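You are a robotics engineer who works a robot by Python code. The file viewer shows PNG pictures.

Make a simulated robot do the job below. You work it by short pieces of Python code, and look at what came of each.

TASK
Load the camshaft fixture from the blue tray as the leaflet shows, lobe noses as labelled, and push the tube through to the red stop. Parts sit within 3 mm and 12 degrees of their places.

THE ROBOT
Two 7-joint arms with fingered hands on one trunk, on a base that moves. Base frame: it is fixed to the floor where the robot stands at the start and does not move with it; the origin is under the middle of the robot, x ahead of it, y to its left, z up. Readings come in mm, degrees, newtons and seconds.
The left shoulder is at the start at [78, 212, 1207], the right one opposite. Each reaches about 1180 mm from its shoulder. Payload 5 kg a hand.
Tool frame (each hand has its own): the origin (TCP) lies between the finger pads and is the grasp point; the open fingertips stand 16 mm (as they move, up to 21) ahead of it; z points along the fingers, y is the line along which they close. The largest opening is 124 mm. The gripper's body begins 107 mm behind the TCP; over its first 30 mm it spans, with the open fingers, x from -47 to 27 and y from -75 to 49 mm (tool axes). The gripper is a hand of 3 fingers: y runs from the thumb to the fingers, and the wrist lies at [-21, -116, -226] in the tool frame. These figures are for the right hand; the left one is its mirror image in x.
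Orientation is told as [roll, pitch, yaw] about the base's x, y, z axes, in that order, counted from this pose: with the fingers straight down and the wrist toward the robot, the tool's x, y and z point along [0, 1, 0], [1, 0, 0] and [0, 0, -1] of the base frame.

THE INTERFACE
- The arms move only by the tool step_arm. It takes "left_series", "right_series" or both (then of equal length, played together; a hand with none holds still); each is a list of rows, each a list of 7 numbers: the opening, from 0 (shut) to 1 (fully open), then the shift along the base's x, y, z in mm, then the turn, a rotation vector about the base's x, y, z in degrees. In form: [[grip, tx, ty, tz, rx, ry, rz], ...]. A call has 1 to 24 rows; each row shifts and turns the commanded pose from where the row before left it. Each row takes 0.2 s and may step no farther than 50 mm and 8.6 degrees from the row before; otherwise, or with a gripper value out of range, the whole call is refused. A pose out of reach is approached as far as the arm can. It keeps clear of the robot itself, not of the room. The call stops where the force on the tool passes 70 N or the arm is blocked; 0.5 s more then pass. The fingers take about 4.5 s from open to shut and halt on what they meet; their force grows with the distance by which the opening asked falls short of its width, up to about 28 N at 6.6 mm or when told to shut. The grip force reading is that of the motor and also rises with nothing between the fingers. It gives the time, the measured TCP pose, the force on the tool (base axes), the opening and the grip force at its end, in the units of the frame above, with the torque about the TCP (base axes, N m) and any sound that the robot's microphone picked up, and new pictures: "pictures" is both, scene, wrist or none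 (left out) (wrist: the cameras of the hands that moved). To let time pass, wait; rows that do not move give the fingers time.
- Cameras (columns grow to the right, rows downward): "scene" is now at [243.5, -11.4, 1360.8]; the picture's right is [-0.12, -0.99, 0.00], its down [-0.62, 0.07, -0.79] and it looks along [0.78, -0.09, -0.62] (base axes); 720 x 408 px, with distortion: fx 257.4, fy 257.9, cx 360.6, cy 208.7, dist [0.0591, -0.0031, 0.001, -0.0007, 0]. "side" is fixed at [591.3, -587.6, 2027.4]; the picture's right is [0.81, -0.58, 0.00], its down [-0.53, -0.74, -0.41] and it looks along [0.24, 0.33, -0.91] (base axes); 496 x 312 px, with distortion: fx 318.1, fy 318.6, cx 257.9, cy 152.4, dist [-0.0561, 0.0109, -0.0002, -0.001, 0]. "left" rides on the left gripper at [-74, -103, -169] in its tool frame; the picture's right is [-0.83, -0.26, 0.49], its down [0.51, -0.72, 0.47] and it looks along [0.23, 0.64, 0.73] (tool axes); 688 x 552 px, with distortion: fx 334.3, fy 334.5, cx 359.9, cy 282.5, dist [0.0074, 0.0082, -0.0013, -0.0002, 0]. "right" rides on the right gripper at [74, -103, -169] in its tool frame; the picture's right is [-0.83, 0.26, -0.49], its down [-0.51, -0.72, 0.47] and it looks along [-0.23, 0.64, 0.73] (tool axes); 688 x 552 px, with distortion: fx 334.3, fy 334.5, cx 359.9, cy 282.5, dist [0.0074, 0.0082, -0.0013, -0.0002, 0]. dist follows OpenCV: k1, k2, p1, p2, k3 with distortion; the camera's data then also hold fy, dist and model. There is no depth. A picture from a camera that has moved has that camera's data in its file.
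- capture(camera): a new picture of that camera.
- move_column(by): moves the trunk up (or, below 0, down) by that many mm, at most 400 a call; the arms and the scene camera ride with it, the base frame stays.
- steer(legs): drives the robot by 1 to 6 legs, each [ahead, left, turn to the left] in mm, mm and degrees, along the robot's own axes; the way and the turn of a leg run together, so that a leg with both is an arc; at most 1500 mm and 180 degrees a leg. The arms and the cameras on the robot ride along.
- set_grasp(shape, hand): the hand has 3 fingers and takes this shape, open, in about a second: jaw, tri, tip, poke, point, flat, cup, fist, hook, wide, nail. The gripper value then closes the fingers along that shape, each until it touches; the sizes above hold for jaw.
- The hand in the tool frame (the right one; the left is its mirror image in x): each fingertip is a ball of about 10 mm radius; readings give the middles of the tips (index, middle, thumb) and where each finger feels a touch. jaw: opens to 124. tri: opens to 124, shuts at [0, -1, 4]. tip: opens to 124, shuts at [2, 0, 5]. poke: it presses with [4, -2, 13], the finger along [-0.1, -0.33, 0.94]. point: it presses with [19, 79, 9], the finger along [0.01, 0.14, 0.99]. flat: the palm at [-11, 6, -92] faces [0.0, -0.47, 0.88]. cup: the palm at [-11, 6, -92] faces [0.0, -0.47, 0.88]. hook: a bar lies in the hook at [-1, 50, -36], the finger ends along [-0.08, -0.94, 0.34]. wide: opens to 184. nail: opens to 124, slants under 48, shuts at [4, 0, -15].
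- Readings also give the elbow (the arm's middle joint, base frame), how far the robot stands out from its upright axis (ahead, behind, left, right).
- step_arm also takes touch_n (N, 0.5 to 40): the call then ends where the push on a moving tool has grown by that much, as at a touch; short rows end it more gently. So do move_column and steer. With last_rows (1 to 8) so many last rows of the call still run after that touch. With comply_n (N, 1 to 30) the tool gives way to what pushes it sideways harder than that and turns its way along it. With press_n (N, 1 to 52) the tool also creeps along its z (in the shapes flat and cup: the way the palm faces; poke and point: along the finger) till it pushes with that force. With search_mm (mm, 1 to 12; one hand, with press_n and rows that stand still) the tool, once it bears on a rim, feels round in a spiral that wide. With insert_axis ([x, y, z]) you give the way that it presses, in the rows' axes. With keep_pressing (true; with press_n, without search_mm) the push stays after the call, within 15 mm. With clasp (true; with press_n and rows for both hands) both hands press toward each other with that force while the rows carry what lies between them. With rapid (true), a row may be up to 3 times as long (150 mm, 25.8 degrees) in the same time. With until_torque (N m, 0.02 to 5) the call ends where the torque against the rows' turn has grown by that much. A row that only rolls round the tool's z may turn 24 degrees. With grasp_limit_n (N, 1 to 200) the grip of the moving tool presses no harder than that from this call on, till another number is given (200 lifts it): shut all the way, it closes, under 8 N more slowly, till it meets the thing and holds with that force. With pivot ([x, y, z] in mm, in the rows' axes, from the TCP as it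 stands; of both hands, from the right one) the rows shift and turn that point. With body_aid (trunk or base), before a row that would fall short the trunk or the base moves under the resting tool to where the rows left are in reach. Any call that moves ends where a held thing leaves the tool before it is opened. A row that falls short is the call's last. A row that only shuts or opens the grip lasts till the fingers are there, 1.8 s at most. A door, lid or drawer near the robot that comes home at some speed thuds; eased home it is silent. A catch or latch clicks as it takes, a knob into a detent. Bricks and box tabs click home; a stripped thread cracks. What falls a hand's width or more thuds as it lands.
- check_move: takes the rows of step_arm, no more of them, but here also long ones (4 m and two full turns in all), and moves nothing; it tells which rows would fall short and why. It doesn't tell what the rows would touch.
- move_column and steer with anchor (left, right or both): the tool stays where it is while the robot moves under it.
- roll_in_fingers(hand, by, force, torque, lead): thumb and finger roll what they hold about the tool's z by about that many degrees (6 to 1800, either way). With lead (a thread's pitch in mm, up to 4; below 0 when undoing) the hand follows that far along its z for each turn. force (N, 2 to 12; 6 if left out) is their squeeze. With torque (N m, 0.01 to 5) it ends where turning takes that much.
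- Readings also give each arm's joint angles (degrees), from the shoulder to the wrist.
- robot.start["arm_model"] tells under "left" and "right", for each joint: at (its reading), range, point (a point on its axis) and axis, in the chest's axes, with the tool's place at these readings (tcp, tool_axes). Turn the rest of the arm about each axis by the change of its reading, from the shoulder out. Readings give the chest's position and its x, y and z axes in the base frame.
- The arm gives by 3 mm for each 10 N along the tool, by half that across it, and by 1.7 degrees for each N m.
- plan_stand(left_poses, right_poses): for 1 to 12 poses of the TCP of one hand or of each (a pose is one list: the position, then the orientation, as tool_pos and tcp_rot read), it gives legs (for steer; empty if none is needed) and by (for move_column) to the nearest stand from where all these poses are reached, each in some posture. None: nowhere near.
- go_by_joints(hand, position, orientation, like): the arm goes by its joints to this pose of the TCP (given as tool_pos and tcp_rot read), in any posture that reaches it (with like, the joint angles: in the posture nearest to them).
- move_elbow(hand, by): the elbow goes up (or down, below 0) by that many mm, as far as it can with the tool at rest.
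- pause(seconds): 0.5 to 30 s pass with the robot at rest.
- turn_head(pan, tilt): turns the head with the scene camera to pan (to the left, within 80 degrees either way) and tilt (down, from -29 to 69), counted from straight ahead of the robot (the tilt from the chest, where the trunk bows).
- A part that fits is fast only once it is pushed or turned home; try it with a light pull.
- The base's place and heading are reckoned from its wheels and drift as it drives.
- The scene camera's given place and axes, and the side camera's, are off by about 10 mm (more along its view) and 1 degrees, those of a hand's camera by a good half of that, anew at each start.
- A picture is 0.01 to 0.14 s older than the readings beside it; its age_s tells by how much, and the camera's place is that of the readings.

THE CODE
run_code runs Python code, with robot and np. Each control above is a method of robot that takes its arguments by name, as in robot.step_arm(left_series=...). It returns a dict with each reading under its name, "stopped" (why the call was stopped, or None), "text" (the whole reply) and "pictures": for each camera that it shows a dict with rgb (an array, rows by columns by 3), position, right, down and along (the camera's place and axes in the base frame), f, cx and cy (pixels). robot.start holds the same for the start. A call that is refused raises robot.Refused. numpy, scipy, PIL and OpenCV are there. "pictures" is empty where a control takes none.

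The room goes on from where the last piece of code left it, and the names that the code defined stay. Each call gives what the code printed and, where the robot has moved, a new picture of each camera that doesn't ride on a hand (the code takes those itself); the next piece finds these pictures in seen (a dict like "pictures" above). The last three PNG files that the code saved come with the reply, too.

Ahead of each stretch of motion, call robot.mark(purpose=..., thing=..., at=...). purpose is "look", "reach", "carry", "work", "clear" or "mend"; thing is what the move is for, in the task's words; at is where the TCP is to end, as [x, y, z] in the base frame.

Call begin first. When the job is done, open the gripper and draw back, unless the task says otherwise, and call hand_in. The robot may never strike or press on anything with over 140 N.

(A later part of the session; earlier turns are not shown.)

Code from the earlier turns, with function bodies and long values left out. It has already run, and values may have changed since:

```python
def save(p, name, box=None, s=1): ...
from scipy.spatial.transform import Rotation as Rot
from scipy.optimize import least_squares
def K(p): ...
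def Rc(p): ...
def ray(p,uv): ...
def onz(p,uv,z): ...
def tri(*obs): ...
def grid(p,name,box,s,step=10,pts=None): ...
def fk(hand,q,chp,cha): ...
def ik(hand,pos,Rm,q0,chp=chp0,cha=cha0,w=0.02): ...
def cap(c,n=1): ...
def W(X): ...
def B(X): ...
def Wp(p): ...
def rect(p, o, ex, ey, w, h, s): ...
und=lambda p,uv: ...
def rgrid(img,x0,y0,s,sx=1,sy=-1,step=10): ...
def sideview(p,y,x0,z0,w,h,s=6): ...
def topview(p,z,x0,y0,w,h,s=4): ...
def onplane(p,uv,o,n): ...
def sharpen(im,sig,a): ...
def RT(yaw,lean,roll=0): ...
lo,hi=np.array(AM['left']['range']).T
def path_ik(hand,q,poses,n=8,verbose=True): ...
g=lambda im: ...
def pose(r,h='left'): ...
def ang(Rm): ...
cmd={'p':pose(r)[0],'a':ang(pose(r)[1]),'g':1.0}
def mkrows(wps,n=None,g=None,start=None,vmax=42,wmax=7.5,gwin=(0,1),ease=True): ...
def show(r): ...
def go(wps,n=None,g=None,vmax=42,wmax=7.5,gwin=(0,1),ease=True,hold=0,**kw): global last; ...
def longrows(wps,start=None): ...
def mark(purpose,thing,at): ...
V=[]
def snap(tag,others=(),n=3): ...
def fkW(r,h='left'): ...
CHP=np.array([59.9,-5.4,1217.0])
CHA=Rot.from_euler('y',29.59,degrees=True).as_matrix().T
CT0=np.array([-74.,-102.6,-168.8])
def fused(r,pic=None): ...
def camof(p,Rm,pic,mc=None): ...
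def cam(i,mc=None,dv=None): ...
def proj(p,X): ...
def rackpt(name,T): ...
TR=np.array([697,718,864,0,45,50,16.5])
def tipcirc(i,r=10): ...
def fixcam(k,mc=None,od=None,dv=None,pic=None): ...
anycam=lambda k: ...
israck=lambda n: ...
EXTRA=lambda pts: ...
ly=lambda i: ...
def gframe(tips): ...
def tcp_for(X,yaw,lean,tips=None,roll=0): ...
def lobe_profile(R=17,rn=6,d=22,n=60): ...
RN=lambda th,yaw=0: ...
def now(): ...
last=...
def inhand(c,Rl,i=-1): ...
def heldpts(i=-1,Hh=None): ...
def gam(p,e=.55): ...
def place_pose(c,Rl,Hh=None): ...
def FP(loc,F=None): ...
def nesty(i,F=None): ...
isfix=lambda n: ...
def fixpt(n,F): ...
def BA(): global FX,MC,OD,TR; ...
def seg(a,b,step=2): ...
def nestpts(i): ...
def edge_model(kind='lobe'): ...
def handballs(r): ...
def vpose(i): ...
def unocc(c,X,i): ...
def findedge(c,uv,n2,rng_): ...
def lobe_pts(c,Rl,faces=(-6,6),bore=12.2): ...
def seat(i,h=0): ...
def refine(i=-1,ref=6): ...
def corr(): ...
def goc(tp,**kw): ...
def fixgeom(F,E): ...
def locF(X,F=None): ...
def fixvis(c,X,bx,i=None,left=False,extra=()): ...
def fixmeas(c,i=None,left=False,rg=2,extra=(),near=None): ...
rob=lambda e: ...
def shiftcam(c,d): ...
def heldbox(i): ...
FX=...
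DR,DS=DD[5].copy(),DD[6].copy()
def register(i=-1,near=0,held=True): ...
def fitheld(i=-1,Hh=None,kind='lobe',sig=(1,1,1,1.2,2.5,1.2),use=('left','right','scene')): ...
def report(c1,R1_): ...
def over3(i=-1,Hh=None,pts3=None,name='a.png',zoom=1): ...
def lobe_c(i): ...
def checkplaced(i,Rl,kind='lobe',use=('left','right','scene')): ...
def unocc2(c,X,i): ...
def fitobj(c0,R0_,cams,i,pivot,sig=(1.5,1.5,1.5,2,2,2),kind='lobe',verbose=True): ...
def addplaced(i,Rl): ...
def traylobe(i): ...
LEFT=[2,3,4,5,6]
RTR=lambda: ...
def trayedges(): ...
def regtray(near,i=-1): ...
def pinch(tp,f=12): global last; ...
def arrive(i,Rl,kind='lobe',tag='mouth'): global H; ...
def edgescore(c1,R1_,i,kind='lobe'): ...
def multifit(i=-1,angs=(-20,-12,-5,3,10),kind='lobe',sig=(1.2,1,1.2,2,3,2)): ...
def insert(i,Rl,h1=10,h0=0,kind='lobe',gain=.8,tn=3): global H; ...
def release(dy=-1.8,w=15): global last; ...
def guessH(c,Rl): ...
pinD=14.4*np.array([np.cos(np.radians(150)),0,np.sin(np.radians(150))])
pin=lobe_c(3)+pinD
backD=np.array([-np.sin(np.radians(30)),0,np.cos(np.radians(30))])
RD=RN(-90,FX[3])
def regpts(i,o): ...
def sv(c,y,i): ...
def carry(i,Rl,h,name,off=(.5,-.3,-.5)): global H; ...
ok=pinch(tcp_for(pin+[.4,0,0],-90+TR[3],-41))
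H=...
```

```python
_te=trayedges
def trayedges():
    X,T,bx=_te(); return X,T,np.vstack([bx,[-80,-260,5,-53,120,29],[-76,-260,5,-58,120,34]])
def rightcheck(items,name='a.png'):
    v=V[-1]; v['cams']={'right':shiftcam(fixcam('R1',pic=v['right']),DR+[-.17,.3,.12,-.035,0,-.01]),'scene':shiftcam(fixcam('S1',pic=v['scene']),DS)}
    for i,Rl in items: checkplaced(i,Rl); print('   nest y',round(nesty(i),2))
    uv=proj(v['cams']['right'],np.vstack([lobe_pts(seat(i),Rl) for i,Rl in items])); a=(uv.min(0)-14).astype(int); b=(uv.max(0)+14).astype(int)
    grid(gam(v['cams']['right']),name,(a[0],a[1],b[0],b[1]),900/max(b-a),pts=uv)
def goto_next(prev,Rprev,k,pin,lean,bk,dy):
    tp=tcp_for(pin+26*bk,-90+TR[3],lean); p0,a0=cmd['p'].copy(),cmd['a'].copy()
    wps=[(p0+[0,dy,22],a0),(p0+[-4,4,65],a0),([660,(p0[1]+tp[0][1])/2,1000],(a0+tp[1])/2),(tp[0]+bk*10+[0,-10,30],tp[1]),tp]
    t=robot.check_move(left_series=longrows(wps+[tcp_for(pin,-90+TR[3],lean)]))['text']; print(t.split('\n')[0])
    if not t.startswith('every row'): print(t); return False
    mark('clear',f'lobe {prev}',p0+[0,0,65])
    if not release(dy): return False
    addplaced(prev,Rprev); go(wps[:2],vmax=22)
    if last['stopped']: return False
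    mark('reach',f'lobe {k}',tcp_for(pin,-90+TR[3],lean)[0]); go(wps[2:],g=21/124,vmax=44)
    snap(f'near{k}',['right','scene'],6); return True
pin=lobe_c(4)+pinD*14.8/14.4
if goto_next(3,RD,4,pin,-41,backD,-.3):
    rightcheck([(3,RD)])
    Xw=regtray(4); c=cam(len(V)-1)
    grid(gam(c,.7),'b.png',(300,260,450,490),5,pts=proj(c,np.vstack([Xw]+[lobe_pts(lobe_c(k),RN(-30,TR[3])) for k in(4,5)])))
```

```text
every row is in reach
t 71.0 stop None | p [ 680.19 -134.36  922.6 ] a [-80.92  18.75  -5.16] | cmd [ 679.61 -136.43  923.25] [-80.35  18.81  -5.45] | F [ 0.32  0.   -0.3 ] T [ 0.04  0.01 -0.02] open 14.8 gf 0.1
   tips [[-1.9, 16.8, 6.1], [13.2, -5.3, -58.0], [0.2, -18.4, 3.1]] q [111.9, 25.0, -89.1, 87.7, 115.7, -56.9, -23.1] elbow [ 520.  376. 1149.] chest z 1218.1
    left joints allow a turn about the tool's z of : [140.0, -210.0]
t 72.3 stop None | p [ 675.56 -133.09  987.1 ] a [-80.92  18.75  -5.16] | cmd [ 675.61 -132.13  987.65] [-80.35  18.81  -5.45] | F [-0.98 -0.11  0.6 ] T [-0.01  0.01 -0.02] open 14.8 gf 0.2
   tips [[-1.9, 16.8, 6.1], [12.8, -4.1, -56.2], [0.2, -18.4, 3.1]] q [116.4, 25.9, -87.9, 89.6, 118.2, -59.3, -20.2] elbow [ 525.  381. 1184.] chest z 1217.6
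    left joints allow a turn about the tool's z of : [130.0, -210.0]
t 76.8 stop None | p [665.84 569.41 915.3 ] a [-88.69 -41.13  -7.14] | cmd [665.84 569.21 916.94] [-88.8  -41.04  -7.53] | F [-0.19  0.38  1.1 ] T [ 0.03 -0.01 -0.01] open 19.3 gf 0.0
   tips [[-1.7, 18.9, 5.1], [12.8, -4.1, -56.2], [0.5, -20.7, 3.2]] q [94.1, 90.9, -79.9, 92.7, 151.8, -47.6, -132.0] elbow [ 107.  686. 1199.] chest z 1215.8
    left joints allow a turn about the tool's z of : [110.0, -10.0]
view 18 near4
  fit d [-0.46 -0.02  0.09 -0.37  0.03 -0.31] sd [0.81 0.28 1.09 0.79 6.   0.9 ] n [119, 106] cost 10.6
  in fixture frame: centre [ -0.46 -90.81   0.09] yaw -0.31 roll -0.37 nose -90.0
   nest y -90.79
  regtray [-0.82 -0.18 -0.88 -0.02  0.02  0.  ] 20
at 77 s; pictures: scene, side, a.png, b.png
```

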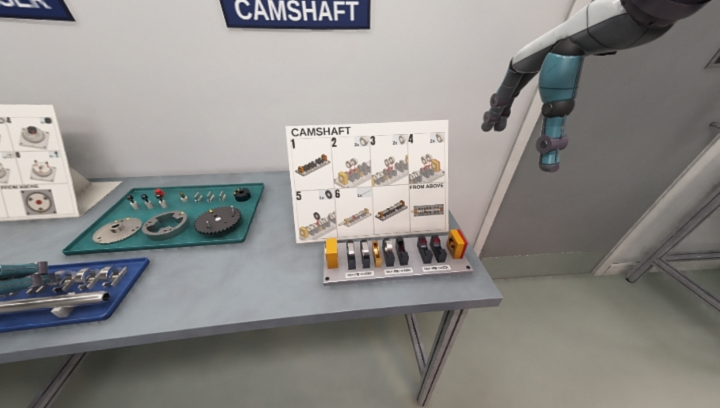

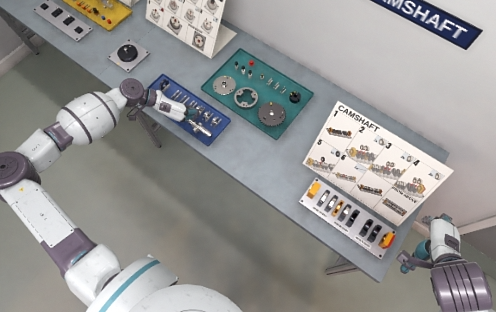

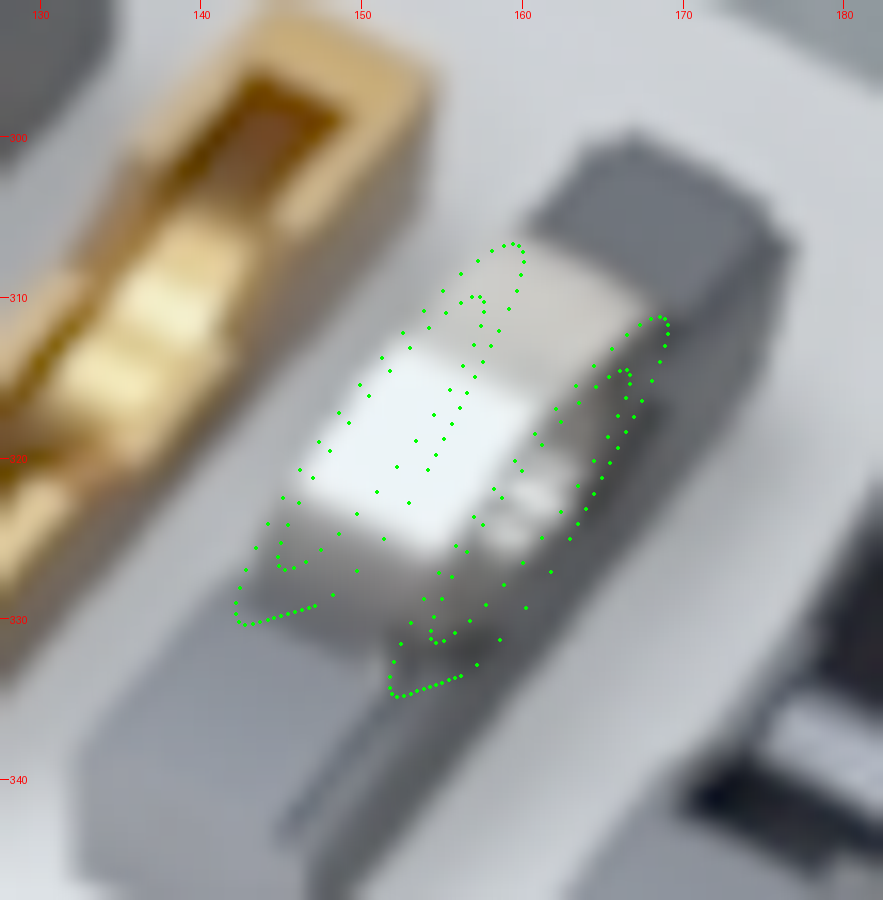

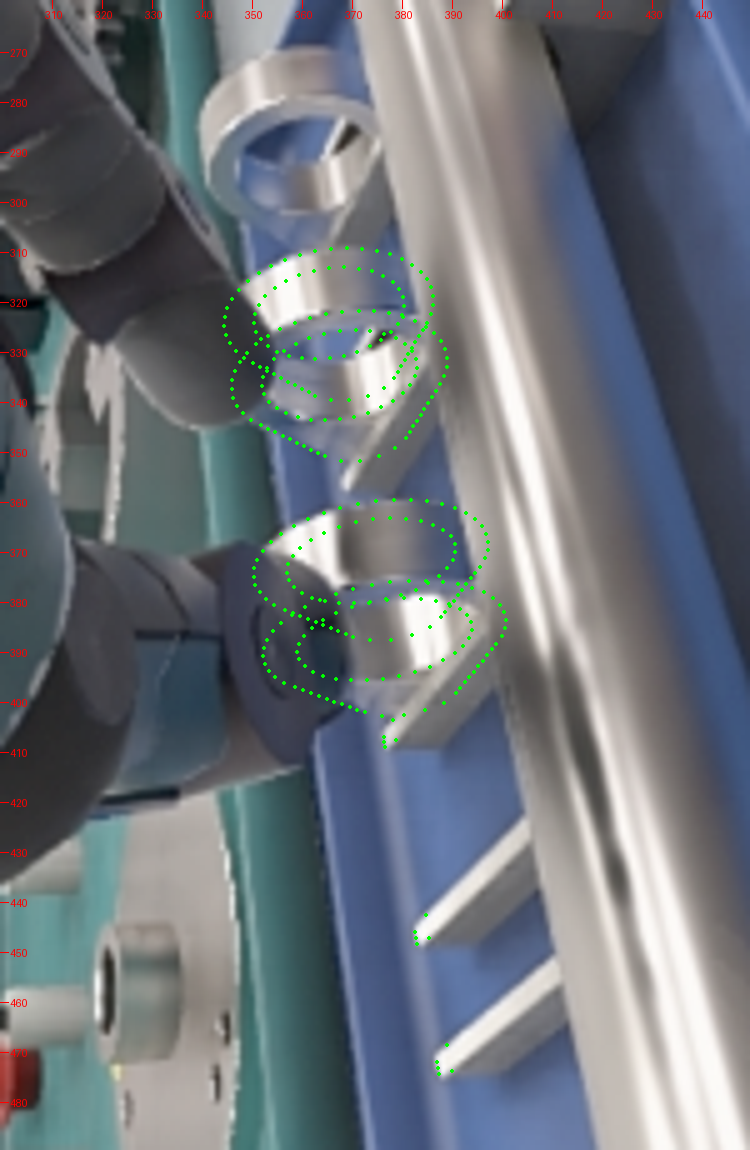

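```python
ok=pinch(tcp_for(pin+[.4,0,0],-90+TR[3],-41))
if ok:
    H=guessH(lobe_c(4)+[.4,0,0],RN(-30,TR[3])); LEFT.remove(4)
    tt=np.array([(np.array(t)-H[0])@H[1] for t in last['left_touch'] if t]); print(tt)
    if np.all(np.abs(np.hypot(tt[:,0],tt[:,2])-14.5)<2.3) and abs(tt[0,1]-tt[1,1])>10 and carry(4,RD,24,'lobe 4',(.8,-.8,-.5)):
        snap('mouth4',['scene','right'],8); register(near=nesty(4)); H=multifit(angs=(-6,0,6),sig=(1.2,1,1.2,2.5,3,2.5)); print(nesty(4)); over3(pts3=np.vstack([heldpts(),nestpts(4)]))
```

```text
t 78.3 stop None | p [680.55 569.1  895.8 ] a [-88.56 -41.05  -7.15] | cmd [679.97 569.25 895.72] [-88.85 -40.9   -7.82] | F [-0.07  0.44  0.7 ] T [0.01 0.04 0.03] open 19.3 gf 0.0
   tips [[-1.7, 18.9, 5.1], [12.8, -4.1, -56.2], [0.5, -20.7, 3.2]] q [92.9, 88.5, -80.2, 90.2, 152.5, -47.1, -133.8] elbow [ 123.  685. 1188.] chest z 1215.8
    left joints allow a turn about the tool's z of : [110.0, -10.0]
t 79.6 stop None | p [680.33 569.07 896.  ] a [-88.56 -41.04  -7.05] | cmd [679.97 569.25 895.72] [-88.85 -40.9   -7.82] | F [-0.19 -0.26 -0.5 ] T [-0.01  0.03  0.01] open 7.4 gf 11.8
   tips [[-3.2, 10.8, 5.0], [13.3, -4.2, -64.0], [0.8, -15.6, 2.7]] q [92.9, 88.5, -80.2, 90.2, 152.5, -47.0, -133.7] elbow [ 123.  685. 1188.] chest z 1215.8
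    left_mean force : [0.11, 0.13, -0.07]
    left_touch : [[-2.8, 4.6, 4.3], None, [0.8, -8.1, 3.4]]
    right_mean force : [0.0, -0.18, -0.03]
    left joints allow a turn about the tool's z of : [110.0, -10.0]
[[-15.31  -6.16   0.49]
 [-14.37   6.89   2.46]]
every row is in reach (array([ 680.39, -169.6 ,  947.48]), array([-82.38,  18.63,  -5.21]))
t 84.9 stop None | p [ 681.69 -169.92  946.7 ] a [-82.94  18.47  -4.76] | cmd [ 680.39 -169.6   947.48] [-82.38  18.63  -5.21] | F [-0.    0.32 -0.5 ] T [ 0.03 -0.02  0.01] open 7.4 gf 12.7
   tips [[-2.9, 11.9, 5.4], [12.7, -2.7, -70.4], [0.0, -14.7, 3.3]] q [111.3, 21.0, -85.0, 85.2, 113.8, -60.4, -21.9] elbow [ 532.  345. 1142.] chest z 1214.7
    left_touch : [[-2.2, 5.1, 5.2], None, [-1.1, -6.9, 3.7]]
    left joints allow a turn about the tool's z of : [130.0, -140.0]
view 19 mouth4
  reg left [ 0.21  0.74 -0.23 -0.05  0.02 -0.02] 483
  reg right [-0.09  0.17  0.14 -0.02 -0.   -0.  ] 792
  reg scene [-0.05  0.08 -0.2   0.03  0.06  0.02] 799
  fit d [-1.59 -0.32  0.    1.37  3.37  0.88] sd [0.34 0.21 0.37 0.42 1.16 0.57] n [107, 74, 176] cost 18.9
  in fixture frame: centre [   0.84 -125.01   22.11] yaw 0.16 roll 1.52 nose -87.2
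-6 [88.8  31.11 38.23] 158.1 pinch in lobe [-14.44   0.26   2.53]
  fit d [-1.35 -0.28  0.01  1.09 -1.74  0.97] sd [0.34 0.22 0.37 0.44 1.15 0.57] n [106, 75, 175] cost 18.7
  in fixture frame: centre [   0.85 -125.03   22.13] yaw 0.32 roll 1.3 nose -88.1
0 [86.64 31.3  38.63] 156.6 pinch in lobe [-14.47   0.21   2.29]
  fit d [-1.09 -0.27  0.04  0.85 -6.75  0.87] sd [0.35 0.22 0.37 0.42 1.16 0.57] n [108, 78, 175] cost 21.8
  in fixture frame: centre [   0.86 -125.06   22.17] yaw 0.28 roll 1.12 nose -89.0
6 [83.88 30.9  38.94] 153.7 pinch in lobe [-14.47   0.2    2.03]
-124.67357229640214
at 85 s; pictures: scene, side, a.png
```

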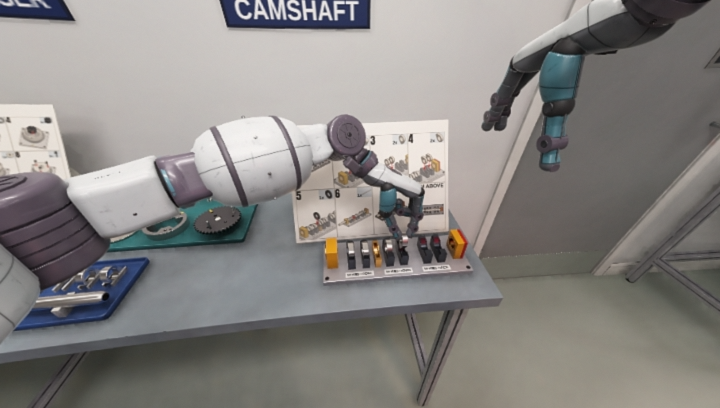

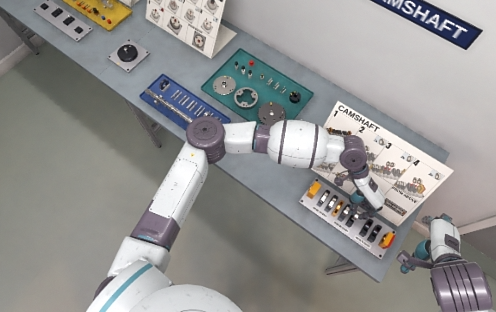

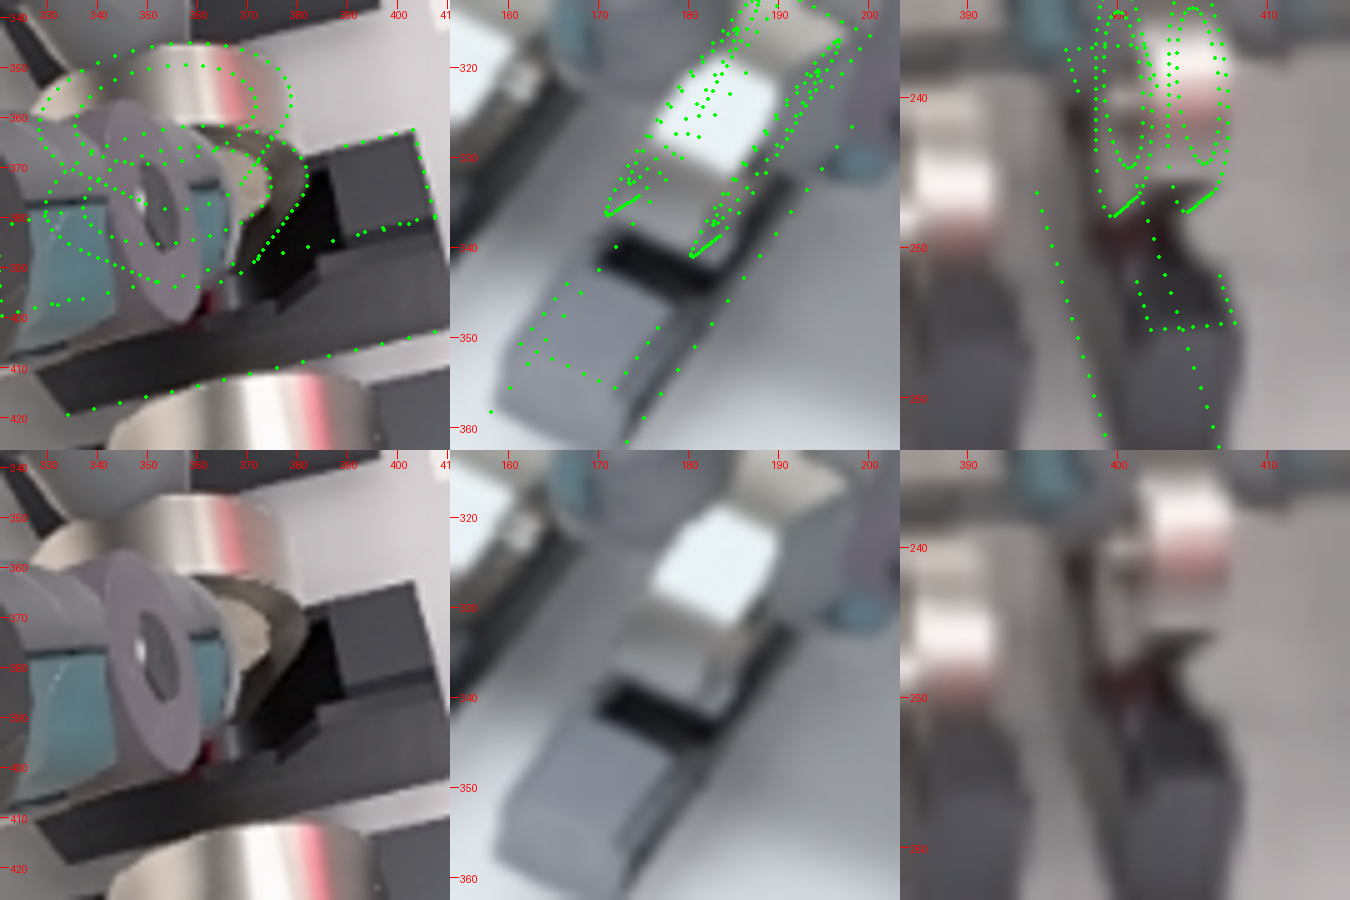

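```python
insert(4,RD,h1=17)
pinB=15.0*np.array([np.cos(np.radians(8)),0,np.sin(np.radians(8))])
for lean in (20,28):
    tpk=tcp_for(lobe_c(5)+pinB,-90+TR[3],lean); Rm=RT(*tpk[1]); Hh=(Rm.T@(lobe_c(5)-tpk[0]),Rm.T@RN(-30,TR[3])); tpl=place_pose(seat(6),RN(30.5,FX[3]),Hh); print(tpk,tpl)
    print(robot.check_move(left_series=longrows([(cmd['p']+[0,0,70],cmd['a']),(tpk[0]+[0,0,70],tpk[1]),tpk,(tpk[0]+[0,0,70],tpk[1]),(tpl[0]+[0,0,70],tpl[1]),tpl]))['text'])
    for dz in(0,70):
        q,e=ik('left',tpl[0]+[0,0,dz],RT(*tpl[1]),np.array(last['left_joint angles']),CHP,CHA); print(q.round(0),[x.round(0) for x in fk('left',q,CHP,CHA)[2][3:]], 'cam',tpl[0]+[0,0,dz]+RT(*tpl[1])@CT0)
pr,Rr_=pose(last,'right'); print('right tips',np.array(last['right_fingertips'])@Rr_.T+pr)
```

```text
t 87.4 stop None | p [ 680.95 -169.27  925.3 ] a [-82.62  21.04  -5.99] | cmd [ 680.28 -168.88  925.18] [-82.26  20.9   -6.45] | F [-0.92  0.08  0.1 ] T [-0.03  0.01  0.02] open 7.4 gf 12.2
   tips [[-2.9, 11.9, 5.4], [12.7, -2.7, -70.4], [0.0, -15.0, 3.3]] q [108.7, 20.8, -84.2, 83.4, 114.9, -60.8, -23.6] elbow [ 531.  341. 1119.] chest z 1214.7
    left_mean force : [-0.39, -0.27, -0.45]
    left_touch : [[-1.7, 5.3, 5.1], None, [-1.5, -6.2, 3.4]]
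    right_mean force : [-0.23, -0.31, -0.29]
    left joints allow a turn about the tool's z of : [110.0, -220.0]
view 20 in4
  reg left [-0.1   0.22  0.25 -0.05  0.1  -0.01] 372
  reg right [-0.12  0.12  0.02 -0.02  0.01 -0.01] 792
  reg scene [-0.07  0.07 -0.19  0.03  0.06  0.01] 790
  fit d [ 0.09 -0.02  0.63 -0.39  0.03 -0.23] sd [0.54 0.23 0.37 0.69 2.12 0.56] n [77, 73, 90] cost 21.5
  in fixture frame: centre [  -0.29 -124.81    2.07] yaw 0.04 roll 0.0 nose -89.8
  nest y -124.67
(array([710.6 , 525.26, 888.25]), array([-81.8 ,  19.61,  -6.03])) (array([ 679.05, -259.37,  923.89]), array([-89.05, -40.51,  -8.06]))
every row is in reach
left fingertips at the last pose, as now bent (base frame): [[1054.0, -706.0, 919.0], [1011.0, -695.0, 984.0], [1046.0, -681.0, 918.0]]
[ 93.  17. -77. 111.  30. -55.  -4.] [array([ 500.,  314., 1008.]), array([ 538.,  175., 1025.]), array([ 547., -119., 1090.]), array([ 576., -156., 1062.])] cam [ 511.86 -147.92  988.08]
[101.  17. -77. 112.  36. -58.  -2.] [array([ 523.,  314., 1066.]), array([ 555.,  174., 1090.]), array([ 547., -119., 1160.]), array([ 576., -156., 1132.])] cam [ 511.86 -147.92 1058.08]
(array([711.03, 525.26, 887.81]), array([-80.86,  27.57,  -6.41])) (array([ 679.64, -259.38,  924.05]), array([-87.79, -32.57,  -7.27]))
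every row is in reach
left fingertips at the last pose, as now bent (base frame): [[1054.0, -706.0, 919.0], [1020.0, -692.0, 989.0], [1046.0, -681.0, 918.0]]
[ 98.  17. -79. 108.  41. -54.  -3.] [array([ 513.,  315., 1040.]), array([ 556.,  176., 1053.]), array([ 572., -119., 1107.]), array([ 597., -156., 1075.])] cam [ 523.11 -147.82 1010.94]
[105.  17. -78. 109.  47. -56.  -1.] [array([ 531.,  315., 1097.]), array([ 569.,  176., 1118.]), array([ 572., -119., 1177.]), array([ 597., -156., 1145.])] cam [ 523.11 -147.82 1080.94]
right tips [[ 678.4  -289.93 1193.22]
 [ 679.65 -315.73 1192.32]
 [ 536.12 -300.38 1193.97]]
at 87 s; pictures: scene, side, a.png
```

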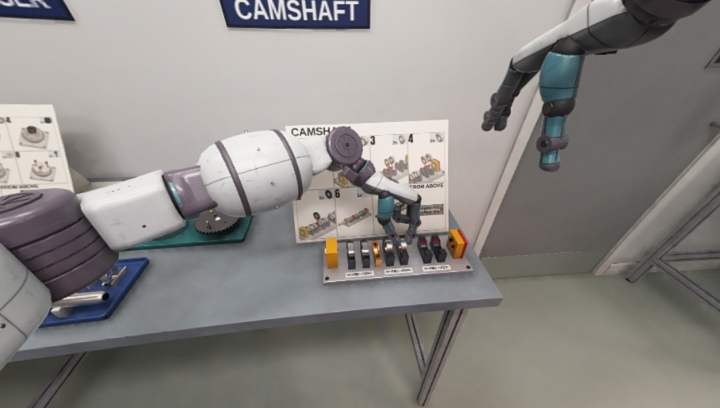

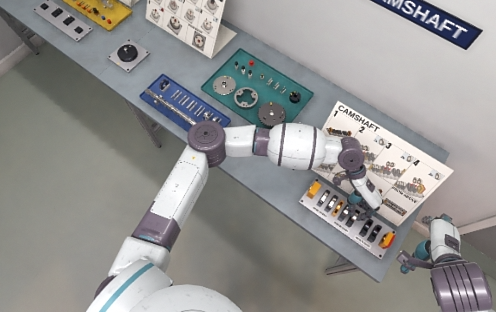

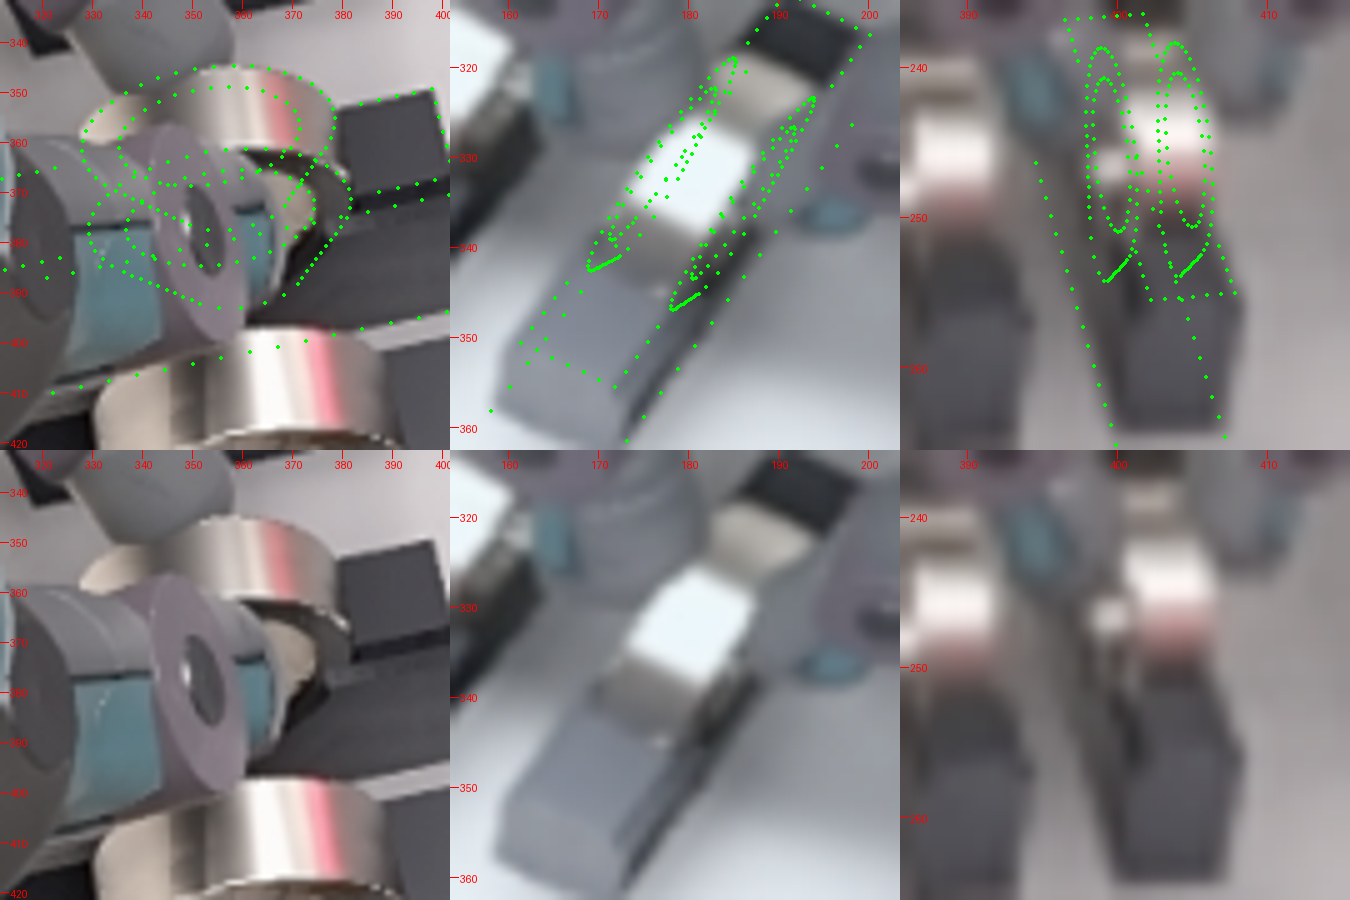

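```python
RB=RN(30.5,FX[3])
for k,lean in ((6,40),(6,36),(6,33),(5,36),(5,33)):
    tpk=tcp_for(lobe_c(k)+pinB,-90+TR[3],lean)
    print(k,lean,robot.check_move(left_series=longrows([(cmd['p']+[0,0,70],cmd['a']),(tpk[0]+[10,0,70],tpk[1]),(tpk[0]+[8,0,24],tpk[1]),tpk]))['text'].split('left fingertips')[0])
    q,e=ik('left',tpk[0],RT(*tpk[1]),np.array([112,60,-92,59,128,-95,-88.]),CHP,CHA); print(q.round(0),round(e,1),[x.round(0) for x in fk('left',q,CHP,CHA)[2][3:]])
```

```text
6 40 every row is in reach

[ 109.   45.  -94.   37.  135. -112.  -73.] 0.0 [array([ 432.,  522., 1139.]), array([ 564.,  577., 1111.]), array([ 854.,  620., 1045.]), array([ 831.,  583., 1012.])]
6 36 every row is in reach

[ 110.   48.  -94.   43.  135. -107.  -73.] 0.0 [array([ 416.,  540., 1146.]), array([ 550.,  590., 1119.]), array([ 842.,  620., 1055.]), array([ 822.,  583., 1020.])]
6 33 every row is in reach

[ 110.   50.  -93.   46.  135. -104.  -74.] 0.0 [array([ 405.,  553., 1151.]), array([ 540.,  599., 1123.]), array([ 833.,  620., 1062.]), array([ 814.,  583., 1026.])]
5 36 every row is in reach

[ 111.   45. -100.   32.  138. -112.  -81.] 0.0 [array([ 434.,  522., 1149.]), array([ 560.,  591., 1124.]), array([ 843.,  664., 1055.]), array([ 822.,  627., 1020.])]
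5 33 every row is in reach

[ 110.   48.  -93.   37.  133. -110.  -80.] 0.0 [array([ 417.,  540., 1147.]), array([ 546.,  603., 1122.]), array([ 834.,  664., 1062.]), array([ 815.,  627., 1026.])]
at 87 s; pictures: scene, side
```

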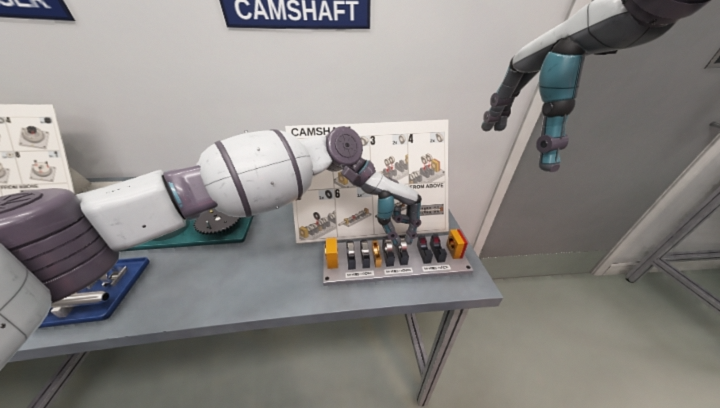

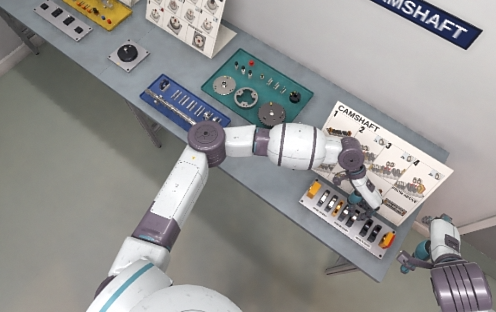

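```python
pinB=15.3*np.array([np.cos(np.radians(8)),0,np.sin(np.radians(8))])
pin=lobe_c(6)+pinB; backB=np.array([np.sin(np.radians(22)),0,np.cos(np.radians(22))])
if goto_next(4,RD,6,pin,36,backB,-1.8):
    rightcheck([(3,RD),(4,RD)])
    Xw=regtray(6); c=cam(len(V)-1)
    grid(gam(c,.7),'b.png',(290,300,440,552),4.5,pts=proj(c,np.vstack([Xw]+[lobe_pts(lobe_c(k),RN(-30,TR[3])) for k in(5,6)])))
```

```text
every row is in reach
t 89.2 stop None | p [ 680.24 -170.51  925.7 ] a [-82.62  21.04  -5.99] | cmd [ 680.28 -170.68  925.78] [-82.26  20.9   -6.45] | F [ 0.46 -1.83  0.5 ] T [ 0.02  0.04 -0.04] open 14.9 gf 0.0
   tips [[-3.2, 16.7, 6.1], [12.4, -3.2, -71.8], [-0.7, -18.6, 2.3]] q [108.6, 20.6, -84.1, 83.3, 114.9, -60.9, -23.6] elbow [ 530.  344. 1119.] chest z 1214.7
    left_touch : [None, None, [0.4, -31.2, 0.1]]
    left joints allow a turn about the tool's z of : [110.0, -220.0]
t 90.5 stop None | p [ 677.24 -165.45  989.2 ] a [-82.53  20.72  -6.08] | cmd [ 676.28 -164.88  990.18] [-82.26  20.9   -6.45] | F [-0.79 -0.48  0.8 ] T [ 0.03 -0.02 -0.02] open 15.0 gf 0.1
   tips [[-1.1, 16.9, 6.2], [13.0, -4.7, -59.1], [0.3, -18.8, 2.9]] q [112.7, 21.8, -82.5, 85.5, 116.7, -63.2, -20.3] elbow [ 530.  352. 1154.] chest z 1215.1
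    left joints allow a turn about the tool's z of : [100.0, -210.0]
t 94.8 stop None | p [721.87 481.9  912.  ] a [-80.04  35.46  -6.73] | cmd [721.12 481.31 911.47] [-79.77  35.51  -6.98] | F [-0.44 -0.07 -0.5 ] T [ 0.02 -0.02  0.  ] open 21.0 gf 0.1
   tips [[-1.4, 19.7, 5.6], [12.9, -4.7, -57.5], [-0.5, -21.4, 3.3]] q [107.3, 46.9, -81.8, 40.3, 127.2, -112.2, -70.7] elbow [ 424.  530. 1135.] chest z 1215.0
    left joints allow a turn about the tool's z of : [0.0, -200.0]
view 21 near6
  fit d [-0.39 -0.32  0.34 -0.37  0.03 -0.46] sd [0.73 0.26 1.09 0.68 6.   0.8 ] n [135, 117] cost 11.9
  in fixture frame: centre [ -0.39 -91.12   0.34] yaw -0.46 roll -0.37 nose -90.0
   nest y -90.79
  fit d [-0.16 -0.14  0.37 -0.74  0.04  0.18] sd [1.06 0.38 1.08 1.3  6.   0.98] n [82, 112] cost 7.6
  in fixture frame: centre [  -0.16 -124.82    0.37] yaw 0.18 roll -0.74 nose -90.0
   nest y -124.67
  regtray [-0.01 -0.72  0.34 -0.01  0.    0.  ] 4
at 95 s; pictures: scene, side, a.png, b.png
```

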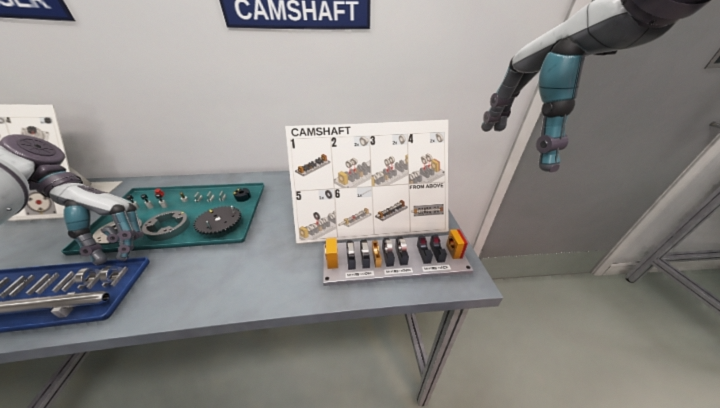

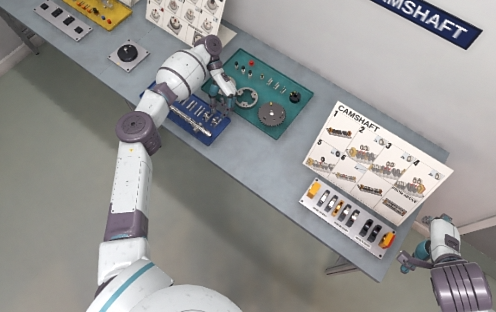

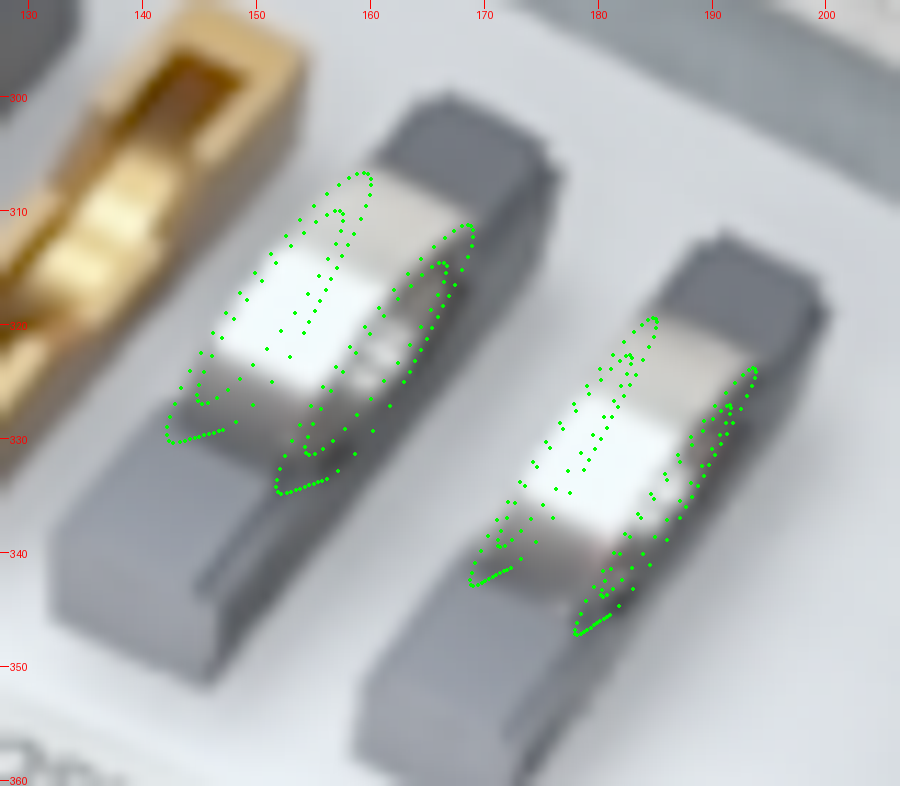

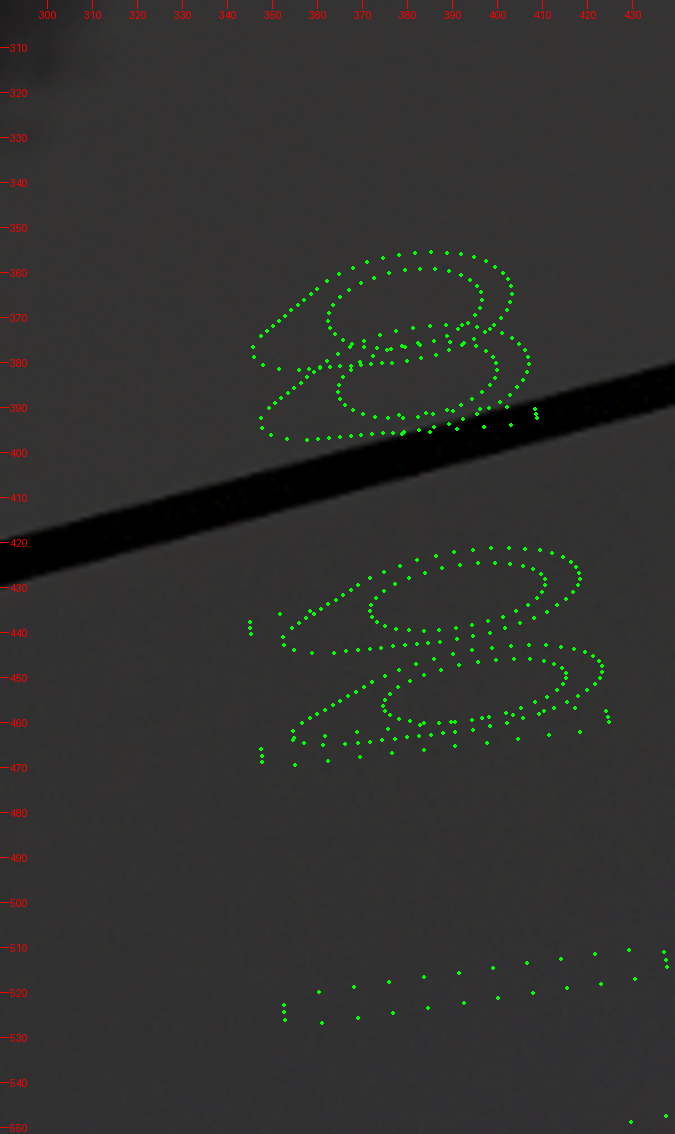

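```python
V[-1]['dv']=np.zeros(6); save(gam(V[-1]['left']),'a.png')
def camclear(q):
    p,Rm,pts=fk('left',q,CHP,CHA); cp=p+Rm@CT0; a,b=pts[5],pts[4]; d=(b-a)/np.linalg.norm(b-a); s_=(cp-a)@d
    L_=seg(cp,p,5)-a; dist=np.linalg.norm(L_-np.outer(L_@d,d),axis=1)
    return round(s_),round(np.linalg.norm(cp-a-s_*d)),round(dist.min()),round((L_@d)[dist.argmin()])
qn=np.array(last['left_joint angles']); print(camclear(qn))
for i in (3,10,14,20): print(i,camclear(np.array(V[i]['r']['left_joint angles'])))
for lean in (36,30,25,20,15):
    tpk=tcp_for(pin,-90+TR[3],lean); q,e=ik('left',tpk[0],RT(*tpk[1]),qn,CHP,CHA); print(lean,q.round(0),camclear(q))
sc=V[-1]['cams']['scene']; p,Rm=vpose(len(V)-1)
grid(gam(sc,.7),'b.png',(70,215,160,300),10,pts=proj(sc,np.vstack([lobe_pts(lobe_c(6),RN(-30,TR[3]),faces=(-6,)),np.array(last['left_fingertips'])@Rm.T+p])))
```

```text
(111, 15, 15, 111)
3 (-55, 97, 97, -55)
10 (-64, 91, 91, -64)
14 (8, 111, 111, 8)
20 (26, 109, 109, 26)
36 [ 105.   48.  -82.   43.  128. -110.  -71.] (110, 19, 19, 110)
30 [ 105.   52.  -80.   50.  127. -104.  -72.] (108, 28, 28, 108)
25 [ 104.   55.  -79.   55.  127. -100.  -73.] (106, 36, 36, 106)
20 [104.  58. -78.  60. 127. -96. -75.] (103, 43, 43, 103)
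15 [103.  61. -77.  64. 126. -91. -77.] (99, 51, 51, 99)
at 95 s; pictures: a.png, b.png
```

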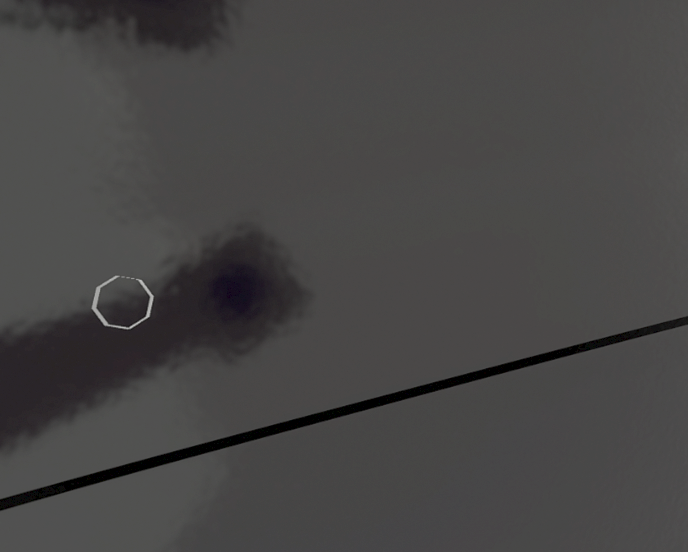

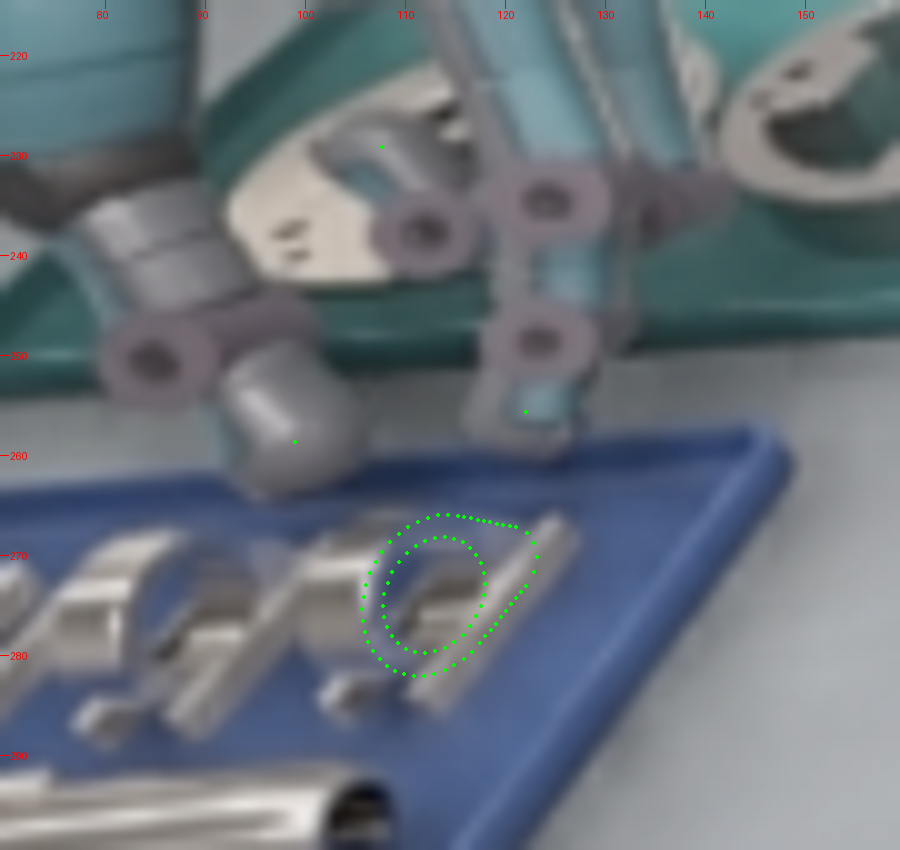

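```python
def ik_el(pos,Rm,q0,ez):
    def f(q):
        p,Rq,pts=fk('left',q,CHP,CHA)
        return np.r_[p-pos,Rot.from_matrix(Rq@Rm.T).as_rotvec(degrees=True)*4,.02*(pts[3][2]-ez)]
    s=least_squares(f,np.clip(q0,lo+3.1,hi-3.1),bounds=(lo+3,hi-3)); return s.x,np.linalg.norm(s.fun[:6])
for lean in (30,22,15,8,0):
    tpk=tcp_for(pin,-90+TR[3],lean)
    for ez in (1140,1250,1330,1400):
        q,e=ik_el(tpk[0],RT(*tpk[1]),qn,ez); print(lean,ez,q.round(0),round(e,1),fk('left',q,CHP,CHA)[2][3].round(0),camclear(q))
# forearm outline from the scene picture of view 20
sc=V[20]['cams']['scene']; pts=fk('left',V[20]['r']['left_joint angles'],CHP,CHA)[2]; a,b=pts[5],pts[4]; d=(b-a)/np.linalg.norm(b-a); n=np.cross(d,a-sc['position']); n/=np.linalg.norm(n)
save(rgrid(rect(sc,a-80*d-130*n,d,n,450,260,2.6),-80,-130,2.6,1,1,20),'a.png')
grid(seen['side'],'b.png',(110,20,250,150),7)
```

```text
30 1140 [ 107.   52.  -86.   50.  130. -103.  -73.] 0.0 [ 391.  563. 1140.] (108, 30, 30, 108)
30 1250 [ 128.   47. -135.   50.  161.  -94.  -86.] 0.0 [ 420.  541. 1232.] (101, 49, 49, 101)
30 1330 [ 128.   47. -135.   50.  161.  -94.  -86.] 0.1 [ 420.  541. 1232.] (101, 49, 49, 101)
30 1400 [ 128.   47. -135.   50.  161.  -94.  -86.] 0.1 [ 420.  541. 1232.] (101, 49, 49, 101)
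22 1140 [105.  57. -81.  58. 128. -97. -75.] 0.0 [ 359.  589. 1140.] (104, 41, 41, 104)
22 1250 [ 132.   52. -135.   58.  159.  -86.  -89.] 0.0 [ 391.  567. 1250.] (92, 63, 63, 92)
22 1330 [ 133.   51. -138.   58.  161.  -86.  -90.] 0.0 [ 394.  563. 1257.] (91, 65, 65, 91)
22 1400 [ 133.   51. -138.   58.  161.  -86.  -90.] 0.1 [ 394.  563. 1257.] (91, 65, 65, 91)
15 1140 [103.  61. -78.  64. 127. -91. -77.] 0.0 [ 333.  607. 1140.] (99, 52, 52, 99)
15 1250 [ 133.   57. -131.   64.  154.  -80.  -90.] 0.0 [ 360.  592. 1250.] (85, 73, 73, 85)
15 1330 [ 138.   54. -141.   64.  161.  -78.  -94.] 0.0 [ 371.  580. 1274.] (81, 77, 77, 81)
15 1400 [ 138.   54. -141.   64.  161.  -78.  -94.] 0.1 [ 370.  580. 1274.] (81, 77, 77, 81)
8 1140 [101.  64. -76.  70. 126. -85. -80.] 0.0 [ 306.  623. 1140.] (93, 62, 62, 93)
8 1250 [ 134.   61. -129.   70.  151.  -74.  -92.] 0.0 [ 331.  611. 1250.] (76, 82, 82, 76)
8 1330 [ 142.   57. -144.   70.  161.  -72.  -98.] 0.0 [ 346.  596. 1286.] (70, 87, 87, 70)
8 1400 [ 142.   57. -144.   70.  161.  -72.  -98.] 0.1 [ 346.  596. 1286.] (70, 87, 87, 70)
0 1140 [ 98.  68. -72.  76. 125. -78. -83.] 0.0 [ 276.  638. 1140.] (85, 73, 73, 85)
0 1250 [ 136.   65. -128.   76.  149.  -67.  -96.] 0.0 [ 299.  629. 1250.] (65, 91, 91, 65)
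0 1330 [ 145.   61. -144.   76.  159.  -64. -102.] 0.0 [ 315.  616. 1287.] (57, 96, 96, 57)
0 1400 [ 145.   61. -144.   76.  159.  -64. -102.] 0.0 [ 315.  616. 1287.] (57, 96, 96, 57)
at 95 s; pictures: a.png, b.png
```

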